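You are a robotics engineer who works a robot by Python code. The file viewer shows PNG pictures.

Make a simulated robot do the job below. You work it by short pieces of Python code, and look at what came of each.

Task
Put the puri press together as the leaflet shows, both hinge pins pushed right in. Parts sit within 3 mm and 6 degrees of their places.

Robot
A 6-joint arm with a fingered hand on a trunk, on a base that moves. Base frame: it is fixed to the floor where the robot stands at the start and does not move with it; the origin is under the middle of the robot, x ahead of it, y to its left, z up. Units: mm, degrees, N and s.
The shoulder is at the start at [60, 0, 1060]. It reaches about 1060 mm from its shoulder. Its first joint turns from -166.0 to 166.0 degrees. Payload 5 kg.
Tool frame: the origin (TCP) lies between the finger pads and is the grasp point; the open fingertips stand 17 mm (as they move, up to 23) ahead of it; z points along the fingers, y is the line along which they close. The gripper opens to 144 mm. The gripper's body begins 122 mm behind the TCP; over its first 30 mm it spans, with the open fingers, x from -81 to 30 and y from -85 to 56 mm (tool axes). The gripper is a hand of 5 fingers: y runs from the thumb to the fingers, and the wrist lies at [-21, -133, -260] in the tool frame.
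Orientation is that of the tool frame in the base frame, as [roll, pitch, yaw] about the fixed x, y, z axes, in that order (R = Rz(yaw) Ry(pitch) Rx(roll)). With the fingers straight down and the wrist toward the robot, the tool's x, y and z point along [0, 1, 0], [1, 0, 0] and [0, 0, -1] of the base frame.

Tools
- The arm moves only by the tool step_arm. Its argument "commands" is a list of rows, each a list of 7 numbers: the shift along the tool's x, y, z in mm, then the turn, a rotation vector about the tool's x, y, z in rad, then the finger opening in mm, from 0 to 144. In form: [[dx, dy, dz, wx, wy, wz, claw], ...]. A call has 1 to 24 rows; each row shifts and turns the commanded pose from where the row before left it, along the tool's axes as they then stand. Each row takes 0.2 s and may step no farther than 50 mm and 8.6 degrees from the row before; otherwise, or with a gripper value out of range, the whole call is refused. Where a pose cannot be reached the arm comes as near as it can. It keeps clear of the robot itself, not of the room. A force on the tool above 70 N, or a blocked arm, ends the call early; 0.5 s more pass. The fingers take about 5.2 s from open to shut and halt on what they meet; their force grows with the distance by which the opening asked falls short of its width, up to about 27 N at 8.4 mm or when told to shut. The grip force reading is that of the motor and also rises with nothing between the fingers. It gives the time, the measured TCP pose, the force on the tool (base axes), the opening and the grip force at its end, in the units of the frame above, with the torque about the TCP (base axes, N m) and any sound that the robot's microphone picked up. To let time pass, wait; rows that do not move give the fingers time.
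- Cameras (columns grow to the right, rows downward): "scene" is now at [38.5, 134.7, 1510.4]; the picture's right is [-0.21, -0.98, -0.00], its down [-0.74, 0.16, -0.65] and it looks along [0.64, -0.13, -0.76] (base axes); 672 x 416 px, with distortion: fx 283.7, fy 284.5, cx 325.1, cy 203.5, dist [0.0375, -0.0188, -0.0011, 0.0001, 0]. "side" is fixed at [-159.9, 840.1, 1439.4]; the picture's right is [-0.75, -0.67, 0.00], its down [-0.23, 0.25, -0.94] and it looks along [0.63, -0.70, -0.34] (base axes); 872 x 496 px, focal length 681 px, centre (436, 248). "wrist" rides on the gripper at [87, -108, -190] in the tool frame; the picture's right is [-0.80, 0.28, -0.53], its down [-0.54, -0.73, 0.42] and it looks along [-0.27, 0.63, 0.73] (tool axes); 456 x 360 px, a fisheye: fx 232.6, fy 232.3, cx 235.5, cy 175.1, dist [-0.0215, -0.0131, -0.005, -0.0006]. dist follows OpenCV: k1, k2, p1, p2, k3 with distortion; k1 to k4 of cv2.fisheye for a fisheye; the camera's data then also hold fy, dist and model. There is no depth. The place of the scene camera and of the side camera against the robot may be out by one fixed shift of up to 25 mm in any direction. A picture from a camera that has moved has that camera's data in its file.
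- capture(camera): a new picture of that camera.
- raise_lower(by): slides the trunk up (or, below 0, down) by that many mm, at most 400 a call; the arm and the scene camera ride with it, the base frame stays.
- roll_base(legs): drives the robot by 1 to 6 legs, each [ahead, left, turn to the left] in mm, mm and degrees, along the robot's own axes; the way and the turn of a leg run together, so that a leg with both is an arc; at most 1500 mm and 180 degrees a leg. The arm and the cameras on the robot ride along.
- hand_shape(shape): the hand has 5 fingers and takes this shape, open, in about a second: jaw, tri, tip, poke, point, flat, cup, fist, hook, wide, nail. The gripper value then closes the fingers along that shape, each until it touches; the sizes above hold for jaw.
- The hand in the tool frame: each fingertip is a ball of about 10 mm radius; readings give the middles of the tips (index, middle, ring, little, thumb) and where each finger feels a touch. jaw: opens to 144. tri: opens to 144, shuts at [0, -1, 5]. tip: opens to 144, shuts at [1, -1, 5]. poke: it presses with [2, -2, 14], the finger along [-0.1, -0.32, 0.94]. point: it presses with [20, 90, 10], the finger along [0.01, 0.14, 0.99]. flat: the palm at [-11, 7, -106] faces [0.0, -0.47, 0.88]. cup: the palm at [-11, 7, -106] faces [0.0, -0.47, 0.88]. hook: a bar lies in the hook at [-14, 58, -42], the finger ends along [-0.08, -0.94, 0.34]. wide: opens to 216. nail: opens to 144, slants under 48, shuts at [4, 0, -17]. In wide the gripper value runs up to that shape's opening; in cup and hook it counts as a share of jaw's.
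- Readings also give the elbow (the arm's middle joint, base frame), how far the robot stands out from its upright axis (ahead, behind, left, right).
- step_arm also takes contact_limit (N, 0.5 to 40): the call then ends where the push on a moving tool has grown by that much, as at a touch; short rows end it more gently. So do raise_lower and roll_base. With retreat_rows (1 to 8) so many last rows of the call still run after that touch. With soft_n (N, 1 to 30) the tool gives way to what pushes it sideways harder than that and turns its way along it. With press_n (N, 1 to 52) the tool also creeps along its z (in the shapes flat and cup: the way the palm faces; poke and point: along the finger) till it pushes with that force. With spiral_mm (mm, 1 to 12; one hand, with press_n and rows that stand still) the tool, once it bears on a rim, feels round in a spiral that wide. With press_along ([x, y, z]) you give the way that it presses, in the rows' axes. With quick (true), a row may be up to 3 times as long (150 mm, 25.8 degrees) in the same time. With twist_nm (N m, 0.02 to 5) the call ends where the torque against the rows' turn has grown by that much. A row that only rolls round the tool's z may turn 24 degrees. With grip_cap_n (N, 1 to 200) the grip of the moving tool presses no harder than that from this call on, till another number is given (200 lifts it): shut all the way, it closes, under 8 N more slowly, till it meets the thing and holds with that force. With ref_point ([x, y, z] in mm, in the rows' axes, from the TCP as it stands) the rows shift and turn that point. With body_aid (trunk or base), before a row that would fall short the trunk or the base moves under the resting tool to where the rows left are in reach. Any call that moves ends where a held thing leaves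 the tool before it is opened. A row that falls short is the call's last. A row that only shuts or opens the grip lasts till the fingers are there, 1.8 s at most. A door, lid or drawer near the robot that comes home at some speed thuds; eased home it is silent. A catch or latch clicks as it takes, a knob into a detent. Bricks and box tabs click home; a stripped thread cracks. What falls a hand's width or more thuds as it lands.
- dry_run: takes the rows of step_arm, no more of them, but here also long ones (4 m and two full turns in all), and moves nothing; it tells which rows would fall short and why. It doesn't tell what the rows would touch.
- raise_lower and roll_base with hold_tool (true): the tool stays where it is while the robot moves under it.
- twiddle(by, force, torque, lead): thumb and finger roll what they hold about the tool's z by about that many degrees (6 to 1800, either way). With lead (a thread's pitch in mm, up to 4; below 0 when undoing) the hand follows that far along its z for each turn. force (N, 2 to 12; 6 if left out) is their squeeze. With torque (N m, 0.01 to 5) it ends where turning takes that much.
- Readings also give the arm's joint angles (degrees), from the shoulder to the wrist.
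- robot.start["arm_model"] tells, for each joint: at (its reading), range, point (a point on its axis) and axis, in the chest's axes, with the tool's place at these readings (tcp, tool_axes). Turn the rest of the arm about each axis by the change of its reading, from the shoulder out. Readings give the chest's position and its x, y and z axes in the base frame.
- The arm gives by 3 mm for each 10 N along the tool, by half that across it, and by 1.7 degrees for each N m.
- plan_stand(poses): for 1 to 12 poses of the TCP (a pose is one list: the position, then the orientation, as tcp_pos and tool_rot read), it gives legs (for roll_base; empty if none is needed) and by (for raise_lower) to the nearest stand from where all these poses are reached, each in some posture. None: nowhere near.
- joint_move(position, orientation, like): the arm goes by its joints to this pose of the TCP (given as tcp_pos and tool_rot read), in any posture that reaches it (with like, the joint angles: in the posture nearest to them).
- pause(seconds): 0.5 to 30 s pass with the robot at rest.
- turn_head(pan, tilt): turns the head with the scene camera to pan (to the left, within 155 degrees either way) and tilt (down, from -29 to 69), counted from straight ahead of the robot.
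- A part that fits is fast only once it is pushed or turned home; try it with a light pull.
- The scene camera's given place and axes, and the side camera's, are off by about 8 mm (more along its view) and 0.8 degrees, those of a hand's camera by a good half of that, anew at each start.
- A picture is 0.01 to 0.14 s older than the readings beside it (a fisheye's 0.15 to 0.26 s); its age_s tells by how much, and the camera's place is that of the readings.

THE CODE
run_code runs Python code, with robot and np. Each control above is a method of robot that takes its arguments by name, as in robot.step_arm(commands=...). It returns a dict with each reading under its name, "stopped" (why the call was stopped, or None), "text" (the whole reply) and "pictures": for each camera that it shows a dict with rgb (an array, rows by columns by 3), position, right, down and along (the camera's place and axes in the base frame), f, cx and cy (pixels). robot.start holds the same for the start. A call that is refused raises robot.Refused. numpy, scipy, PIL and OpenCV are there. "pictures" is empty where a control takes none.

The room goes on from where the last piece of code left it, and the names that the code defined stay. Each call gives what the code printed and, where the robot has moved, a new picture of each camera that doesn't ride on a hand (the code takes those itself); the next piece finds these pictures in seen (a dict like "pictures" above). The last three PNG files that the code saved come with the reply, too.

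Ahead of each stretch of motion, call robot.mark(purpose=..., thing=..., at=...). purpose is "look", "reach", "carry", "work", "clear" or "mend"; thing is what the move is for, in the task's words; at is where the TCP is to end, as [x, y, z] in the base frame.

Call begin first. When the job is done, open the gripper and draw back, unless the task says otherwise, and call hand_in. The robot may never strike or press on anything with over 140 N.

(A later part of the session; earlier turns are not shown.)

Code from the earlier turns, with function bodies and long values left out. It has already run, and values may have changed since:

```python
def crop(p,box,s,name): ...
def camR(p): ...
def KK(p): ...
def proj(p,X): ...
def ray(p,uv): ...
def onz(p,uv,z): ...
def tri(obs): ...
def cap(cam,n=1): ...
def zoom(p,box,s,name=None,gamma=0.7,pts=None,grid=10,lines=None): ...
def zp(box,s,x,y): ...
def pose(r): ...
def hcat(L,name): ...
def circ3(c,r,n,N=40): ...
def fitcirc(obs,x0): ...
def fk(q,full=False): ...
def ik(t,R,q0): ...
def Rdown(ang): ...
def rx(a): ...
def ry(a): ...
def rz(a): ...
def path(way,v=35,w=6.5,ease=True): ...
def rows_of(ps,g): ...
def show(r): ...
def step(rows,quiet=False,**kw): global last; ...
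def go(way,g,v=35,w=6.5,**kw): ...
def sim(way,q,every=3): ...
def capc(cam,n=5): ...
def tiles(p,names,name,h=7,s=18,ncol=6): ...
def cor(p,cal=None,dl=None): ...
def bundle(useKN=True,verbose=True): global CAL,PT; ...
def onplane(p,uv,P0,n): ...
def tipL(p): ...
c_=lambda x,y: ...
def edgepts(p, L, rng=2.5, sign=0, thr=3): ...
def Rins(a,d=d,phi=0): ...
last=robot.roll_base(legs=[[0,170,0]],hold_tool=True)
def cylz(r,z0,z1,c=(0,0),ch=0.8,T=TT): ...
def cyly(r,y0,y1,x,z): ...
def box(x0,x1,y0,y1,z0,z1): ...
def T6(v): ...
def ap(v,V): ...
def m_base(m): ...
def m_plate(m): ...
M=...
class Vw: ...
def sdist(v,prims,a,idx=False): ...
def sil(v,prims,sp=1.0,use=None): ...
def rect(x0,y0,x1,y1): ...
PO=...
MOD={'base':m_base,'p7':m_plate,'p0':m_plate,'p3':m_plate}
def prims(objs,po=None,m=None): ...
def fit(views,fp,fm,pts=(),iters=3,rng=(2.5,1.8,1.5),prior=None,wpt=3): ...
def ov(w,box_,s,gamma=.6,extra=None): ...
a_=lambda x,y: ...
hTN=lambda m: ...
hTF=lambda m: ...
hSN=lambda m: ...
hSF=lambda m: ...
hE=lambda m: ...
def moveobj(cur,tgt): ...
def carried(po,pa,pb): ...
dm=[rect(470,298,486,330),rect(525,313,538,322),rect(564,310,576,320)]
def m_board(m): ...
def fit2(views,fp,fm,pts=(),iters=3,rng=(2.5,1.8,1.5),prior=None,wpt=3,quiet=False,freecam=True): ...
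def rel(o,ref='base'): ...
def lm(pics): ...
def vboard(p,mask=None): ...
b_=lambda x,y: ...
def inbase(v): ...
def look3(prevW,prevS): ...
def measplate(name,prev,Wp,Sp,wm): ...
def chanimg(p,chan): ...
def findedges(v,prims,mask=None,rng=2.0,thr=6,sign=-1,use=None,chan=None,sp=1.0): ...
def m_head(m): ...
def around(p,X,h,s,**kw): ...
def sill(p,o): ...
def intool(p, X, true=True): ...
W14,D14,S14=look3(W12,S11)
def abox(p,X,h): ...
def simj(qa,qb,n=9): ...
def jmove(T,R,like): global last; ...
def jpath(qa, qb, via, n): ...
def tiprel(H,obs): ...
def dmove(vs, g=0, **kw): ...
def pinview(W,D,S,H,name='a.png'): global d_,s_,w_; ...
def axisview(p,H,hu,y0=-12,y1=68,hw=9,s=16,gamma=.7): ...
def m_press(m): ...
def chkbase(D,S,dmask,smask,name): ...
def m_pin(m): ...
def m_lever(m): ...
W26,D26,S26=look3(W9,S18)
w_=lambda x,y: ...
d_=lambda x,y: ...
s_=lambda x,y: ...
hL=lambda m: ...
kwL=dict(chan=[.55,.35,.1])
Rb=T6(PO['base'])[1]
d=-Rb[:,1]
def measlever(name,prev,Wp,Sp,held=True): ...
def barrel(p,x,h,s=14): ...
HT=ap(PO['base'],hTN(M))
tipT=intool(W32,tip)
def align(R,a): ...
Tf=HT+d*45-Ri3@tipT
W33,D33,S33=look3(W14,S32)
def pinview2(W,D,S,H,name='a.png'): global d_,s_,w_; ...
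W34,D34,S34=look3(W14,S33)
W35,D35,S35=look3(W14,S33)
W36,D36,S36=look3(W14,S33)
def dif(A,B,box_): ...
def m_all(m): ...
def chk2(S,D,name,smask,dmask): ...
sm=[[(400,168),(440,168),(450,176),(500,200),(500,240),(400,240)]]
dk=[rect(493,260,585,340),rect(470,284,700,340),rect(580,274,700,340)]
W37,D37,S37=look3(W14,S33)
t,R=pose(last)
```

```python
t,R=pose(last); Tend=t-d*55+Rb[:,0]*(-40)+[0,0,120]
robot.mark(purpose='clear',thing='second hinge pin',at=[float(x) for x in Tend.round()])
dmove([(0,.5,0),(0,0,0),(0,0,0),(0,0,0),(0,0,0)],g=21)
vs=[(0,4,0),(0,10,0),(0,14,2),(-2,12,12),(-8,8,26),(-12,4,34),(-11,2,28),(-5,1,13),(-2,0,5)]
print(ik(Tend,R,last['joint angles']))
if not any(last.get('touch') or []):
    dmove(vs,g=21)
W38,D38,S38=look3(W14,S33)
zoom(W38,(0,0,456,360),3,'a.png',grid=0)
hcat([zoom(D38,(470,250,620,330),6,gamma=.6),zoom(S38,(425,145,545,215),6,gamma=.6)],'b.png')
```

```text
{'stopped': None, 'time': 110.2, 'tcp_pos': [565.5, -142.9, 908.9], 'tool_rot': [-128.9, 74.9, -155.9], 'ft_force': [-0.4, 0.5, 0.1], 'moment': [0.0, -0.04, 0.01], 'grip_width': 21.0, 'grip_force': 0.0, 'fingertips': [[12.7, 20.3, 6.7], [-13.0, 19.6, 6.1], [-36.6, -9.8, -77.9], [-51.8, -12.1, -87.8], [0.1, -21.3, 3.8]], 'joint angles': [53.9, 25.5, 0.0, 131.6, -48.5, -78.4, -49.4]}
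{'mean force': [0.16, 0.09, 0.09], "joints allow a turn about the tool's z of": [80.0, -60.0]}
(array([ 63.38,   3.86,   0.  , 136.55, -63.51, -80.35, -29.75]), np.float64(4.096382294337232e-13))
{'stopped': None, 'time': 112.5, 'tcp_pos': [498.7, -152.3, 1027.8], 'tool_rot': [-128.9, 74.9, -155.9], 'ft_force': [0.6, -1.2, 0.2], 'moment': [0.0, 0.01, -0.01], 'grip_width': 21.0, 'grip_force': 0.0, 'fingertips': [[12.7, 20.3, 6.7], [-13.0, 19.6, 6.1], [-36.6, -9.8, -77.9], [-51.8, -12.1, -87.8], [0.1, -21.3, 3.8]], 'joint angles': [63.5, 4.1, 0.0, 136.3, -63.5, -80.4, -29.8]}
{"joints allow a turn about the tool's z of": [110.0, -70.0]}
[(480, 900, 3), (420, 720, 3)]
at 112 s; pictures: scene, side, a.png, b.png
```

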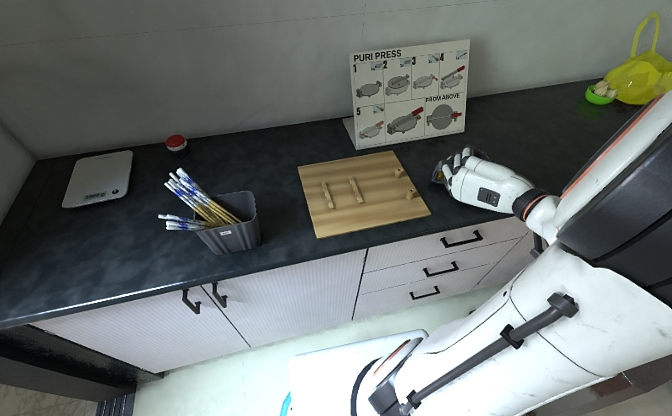

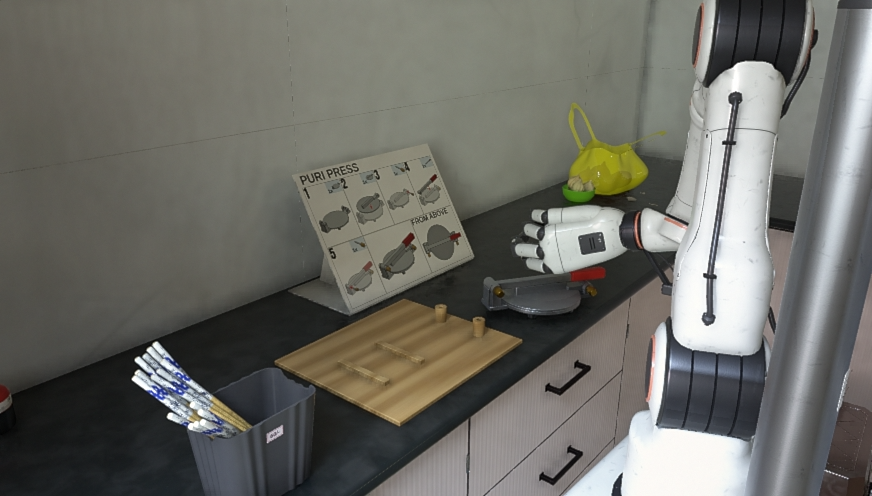

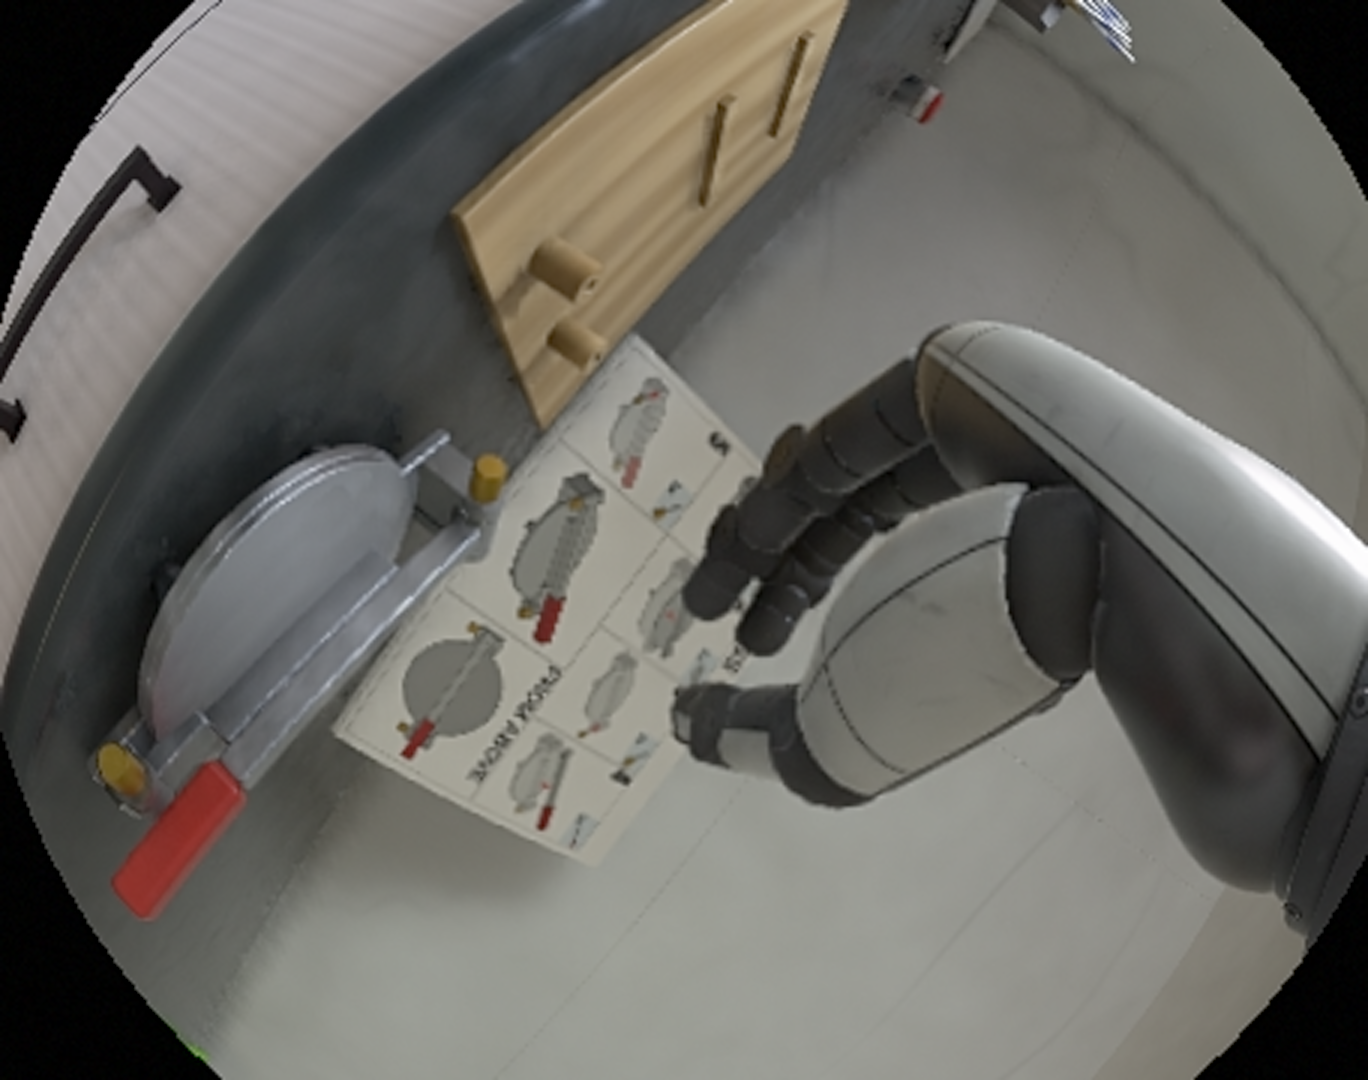

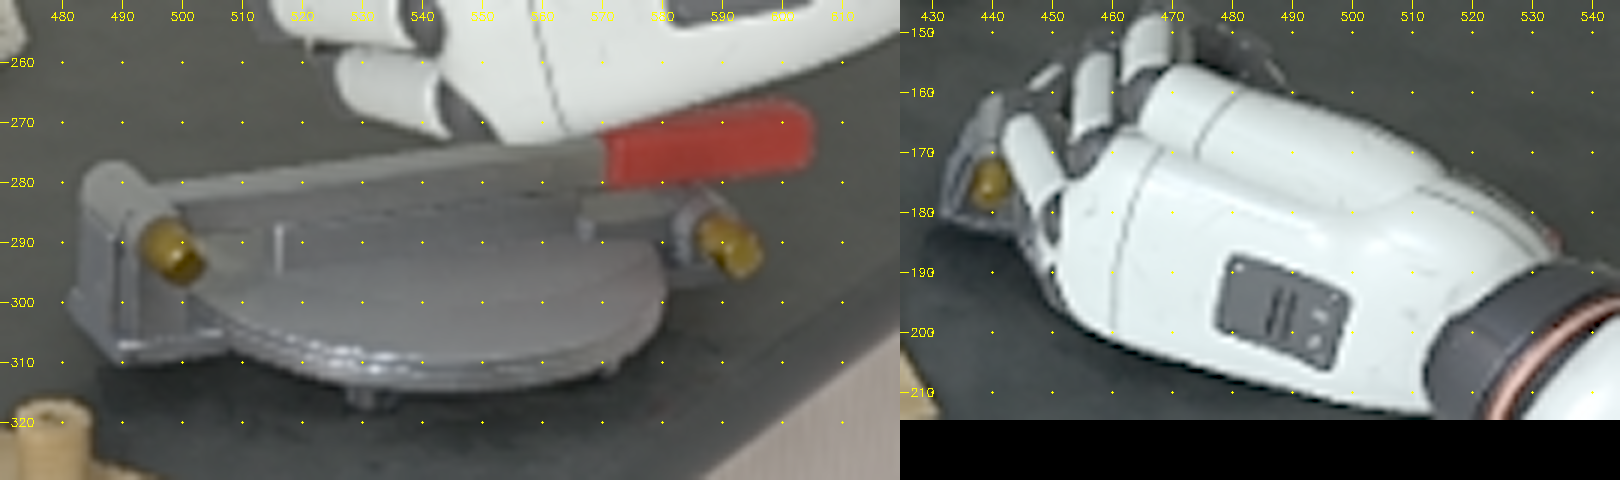

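```python
PO['fin']=PO['c37'].copy(); MOD['fin']=m_all
fit2([dict(p=D38,o=['fin'],mask=dm+[rect(540,255,580,277),rect(586,284,600,298)],kw=kwL),dict(p=W38,o=['fin'],mask=[[(155,145),(200,150),(125,250),(108,240),(150,190)]],kw=kwL),vboard(W38,[rect(178,105,215,150)])],{'fin':[0,1,5]},[],iters=4)
fit2([vboard(S38)],{},[],quiet=True)
for n,h in(('pin1',hSN),('pin2',hTN)): MOD[n]=m_pin; PO[n]=np.r_[ap(PO['fin'],h(M)),PO['fin'][3:]]
for n,k,f,ps in(('pin2',1,'a.png',((W38,18,16),(D38,13,20),(S38,11,22))),('pin1',5,'b.png',((W38,22,13),(D38,13,20)))):
    c=PO[n][:3]-d*8
    hcat([around(p,c,h,s,lines=sill(p,[n])[:1]+sill(p,['fin'])[k:k+1],grid=0,gamma=.6) for p,h,s in ps],f)
def goldc(p,X,r):
    u,v=proj(cor(p),X)[0]; g=chanimg(p,'gold'); yy,xx=np.mgrid[:g.shape[0],:g.shape[1]]; w=np.clip((g-25)/25,0,1)*(np.hypot(xx-u,yy-v)<r); return np.array([(w*xx).sum(),(w*yy).sum()])/w.sum()
Rf=T6(PO['fin'])[1]
for n,ps in(('pin2',((W38,13),(D38,9),(S38,7))),('pin1',((W38,16),(D38,8)))):
    c=PO[n][:3]+Rf[:,1]*10.5; X,e=tri([(cor(p),goldc(p,c,r)) for p,r in ps]); print(n,(X-PO[n][:3])@Rf,e)
c=ap(PO['base'],hSN(M))+Rb[:,1]*10.5; X,e=tri([(cor(p),goldc(p,c,r)) for p,r in((W26,13),(D26,9),(S26,7))]); print('pin1 earlier',(X-ap(PO['base'],hSN(M)))@Rb,e)
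```

```text
fin [ 549.18 -253.78  873.15    0.      0.     59.41] sd [0.18 0.2  0.13]
[('side', 'fin', 202, 0.13), ('wrist', 'fin', 365, 0.19), ('wrist', 'board', 100, 0.13)]
[]
wrist [-1.06  0.96  1.51 -0.02 -0.17  0.13]
[(576, 576, 3), (520, 520, 3), (484, 484, 3)]
[(572, 572, 3), (520, 520, 3)]
pin2 [ 0.02  9.85 -1.12] [array([0.3, 0.3]), array([0.3, 0.7]), array([ 0. , -0.3])]
pin1 [-0.27  7.14 -0.44] [array([-0.2, -0.3]), array([-0. , -0.2])]
pin1 earlier [ 1.41 10.95  0.49] [array([-0. ,  0.1]), array([-0.3, -0. ]), array([0.2, 0.1])]
at 112 s; pictures: a.png, b.png
```

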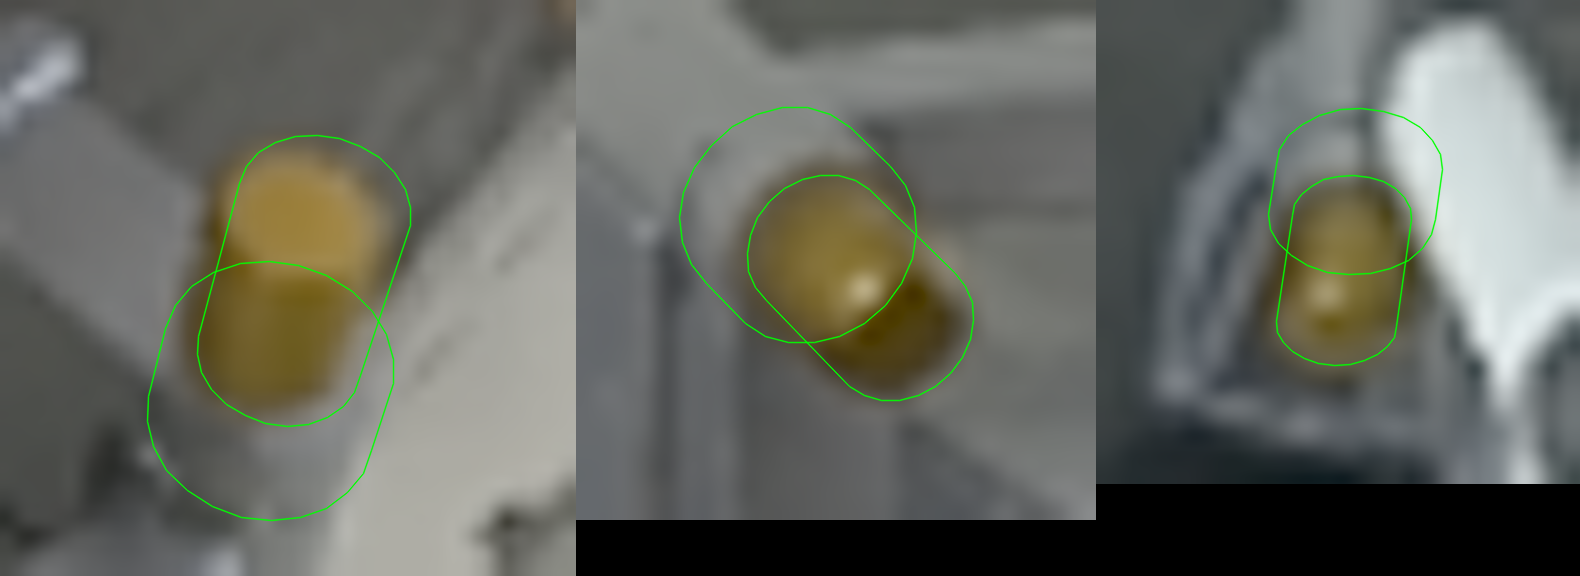

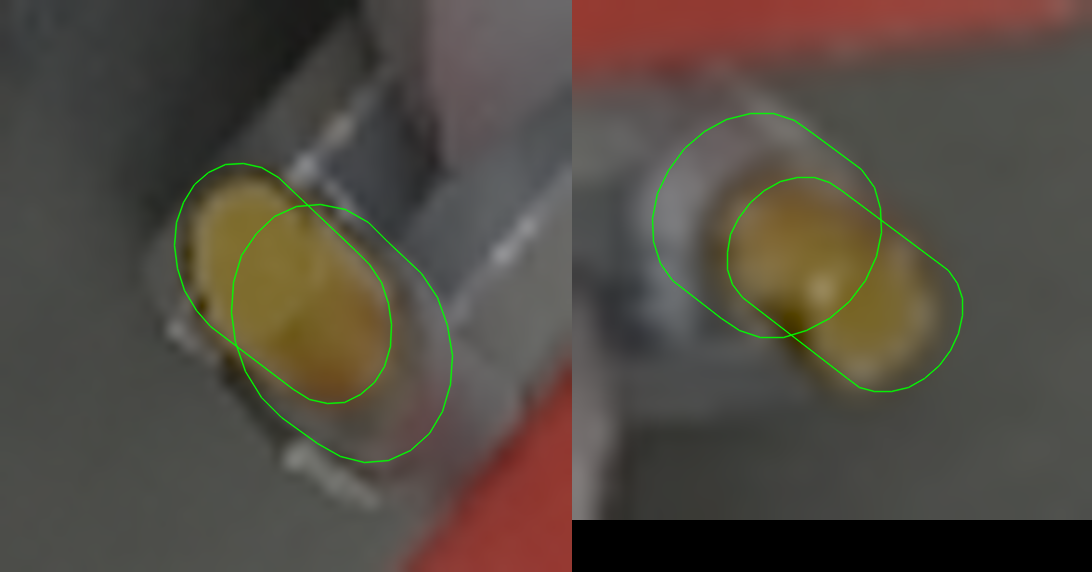

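Request:
hand_in()

```text
Handed in.
```

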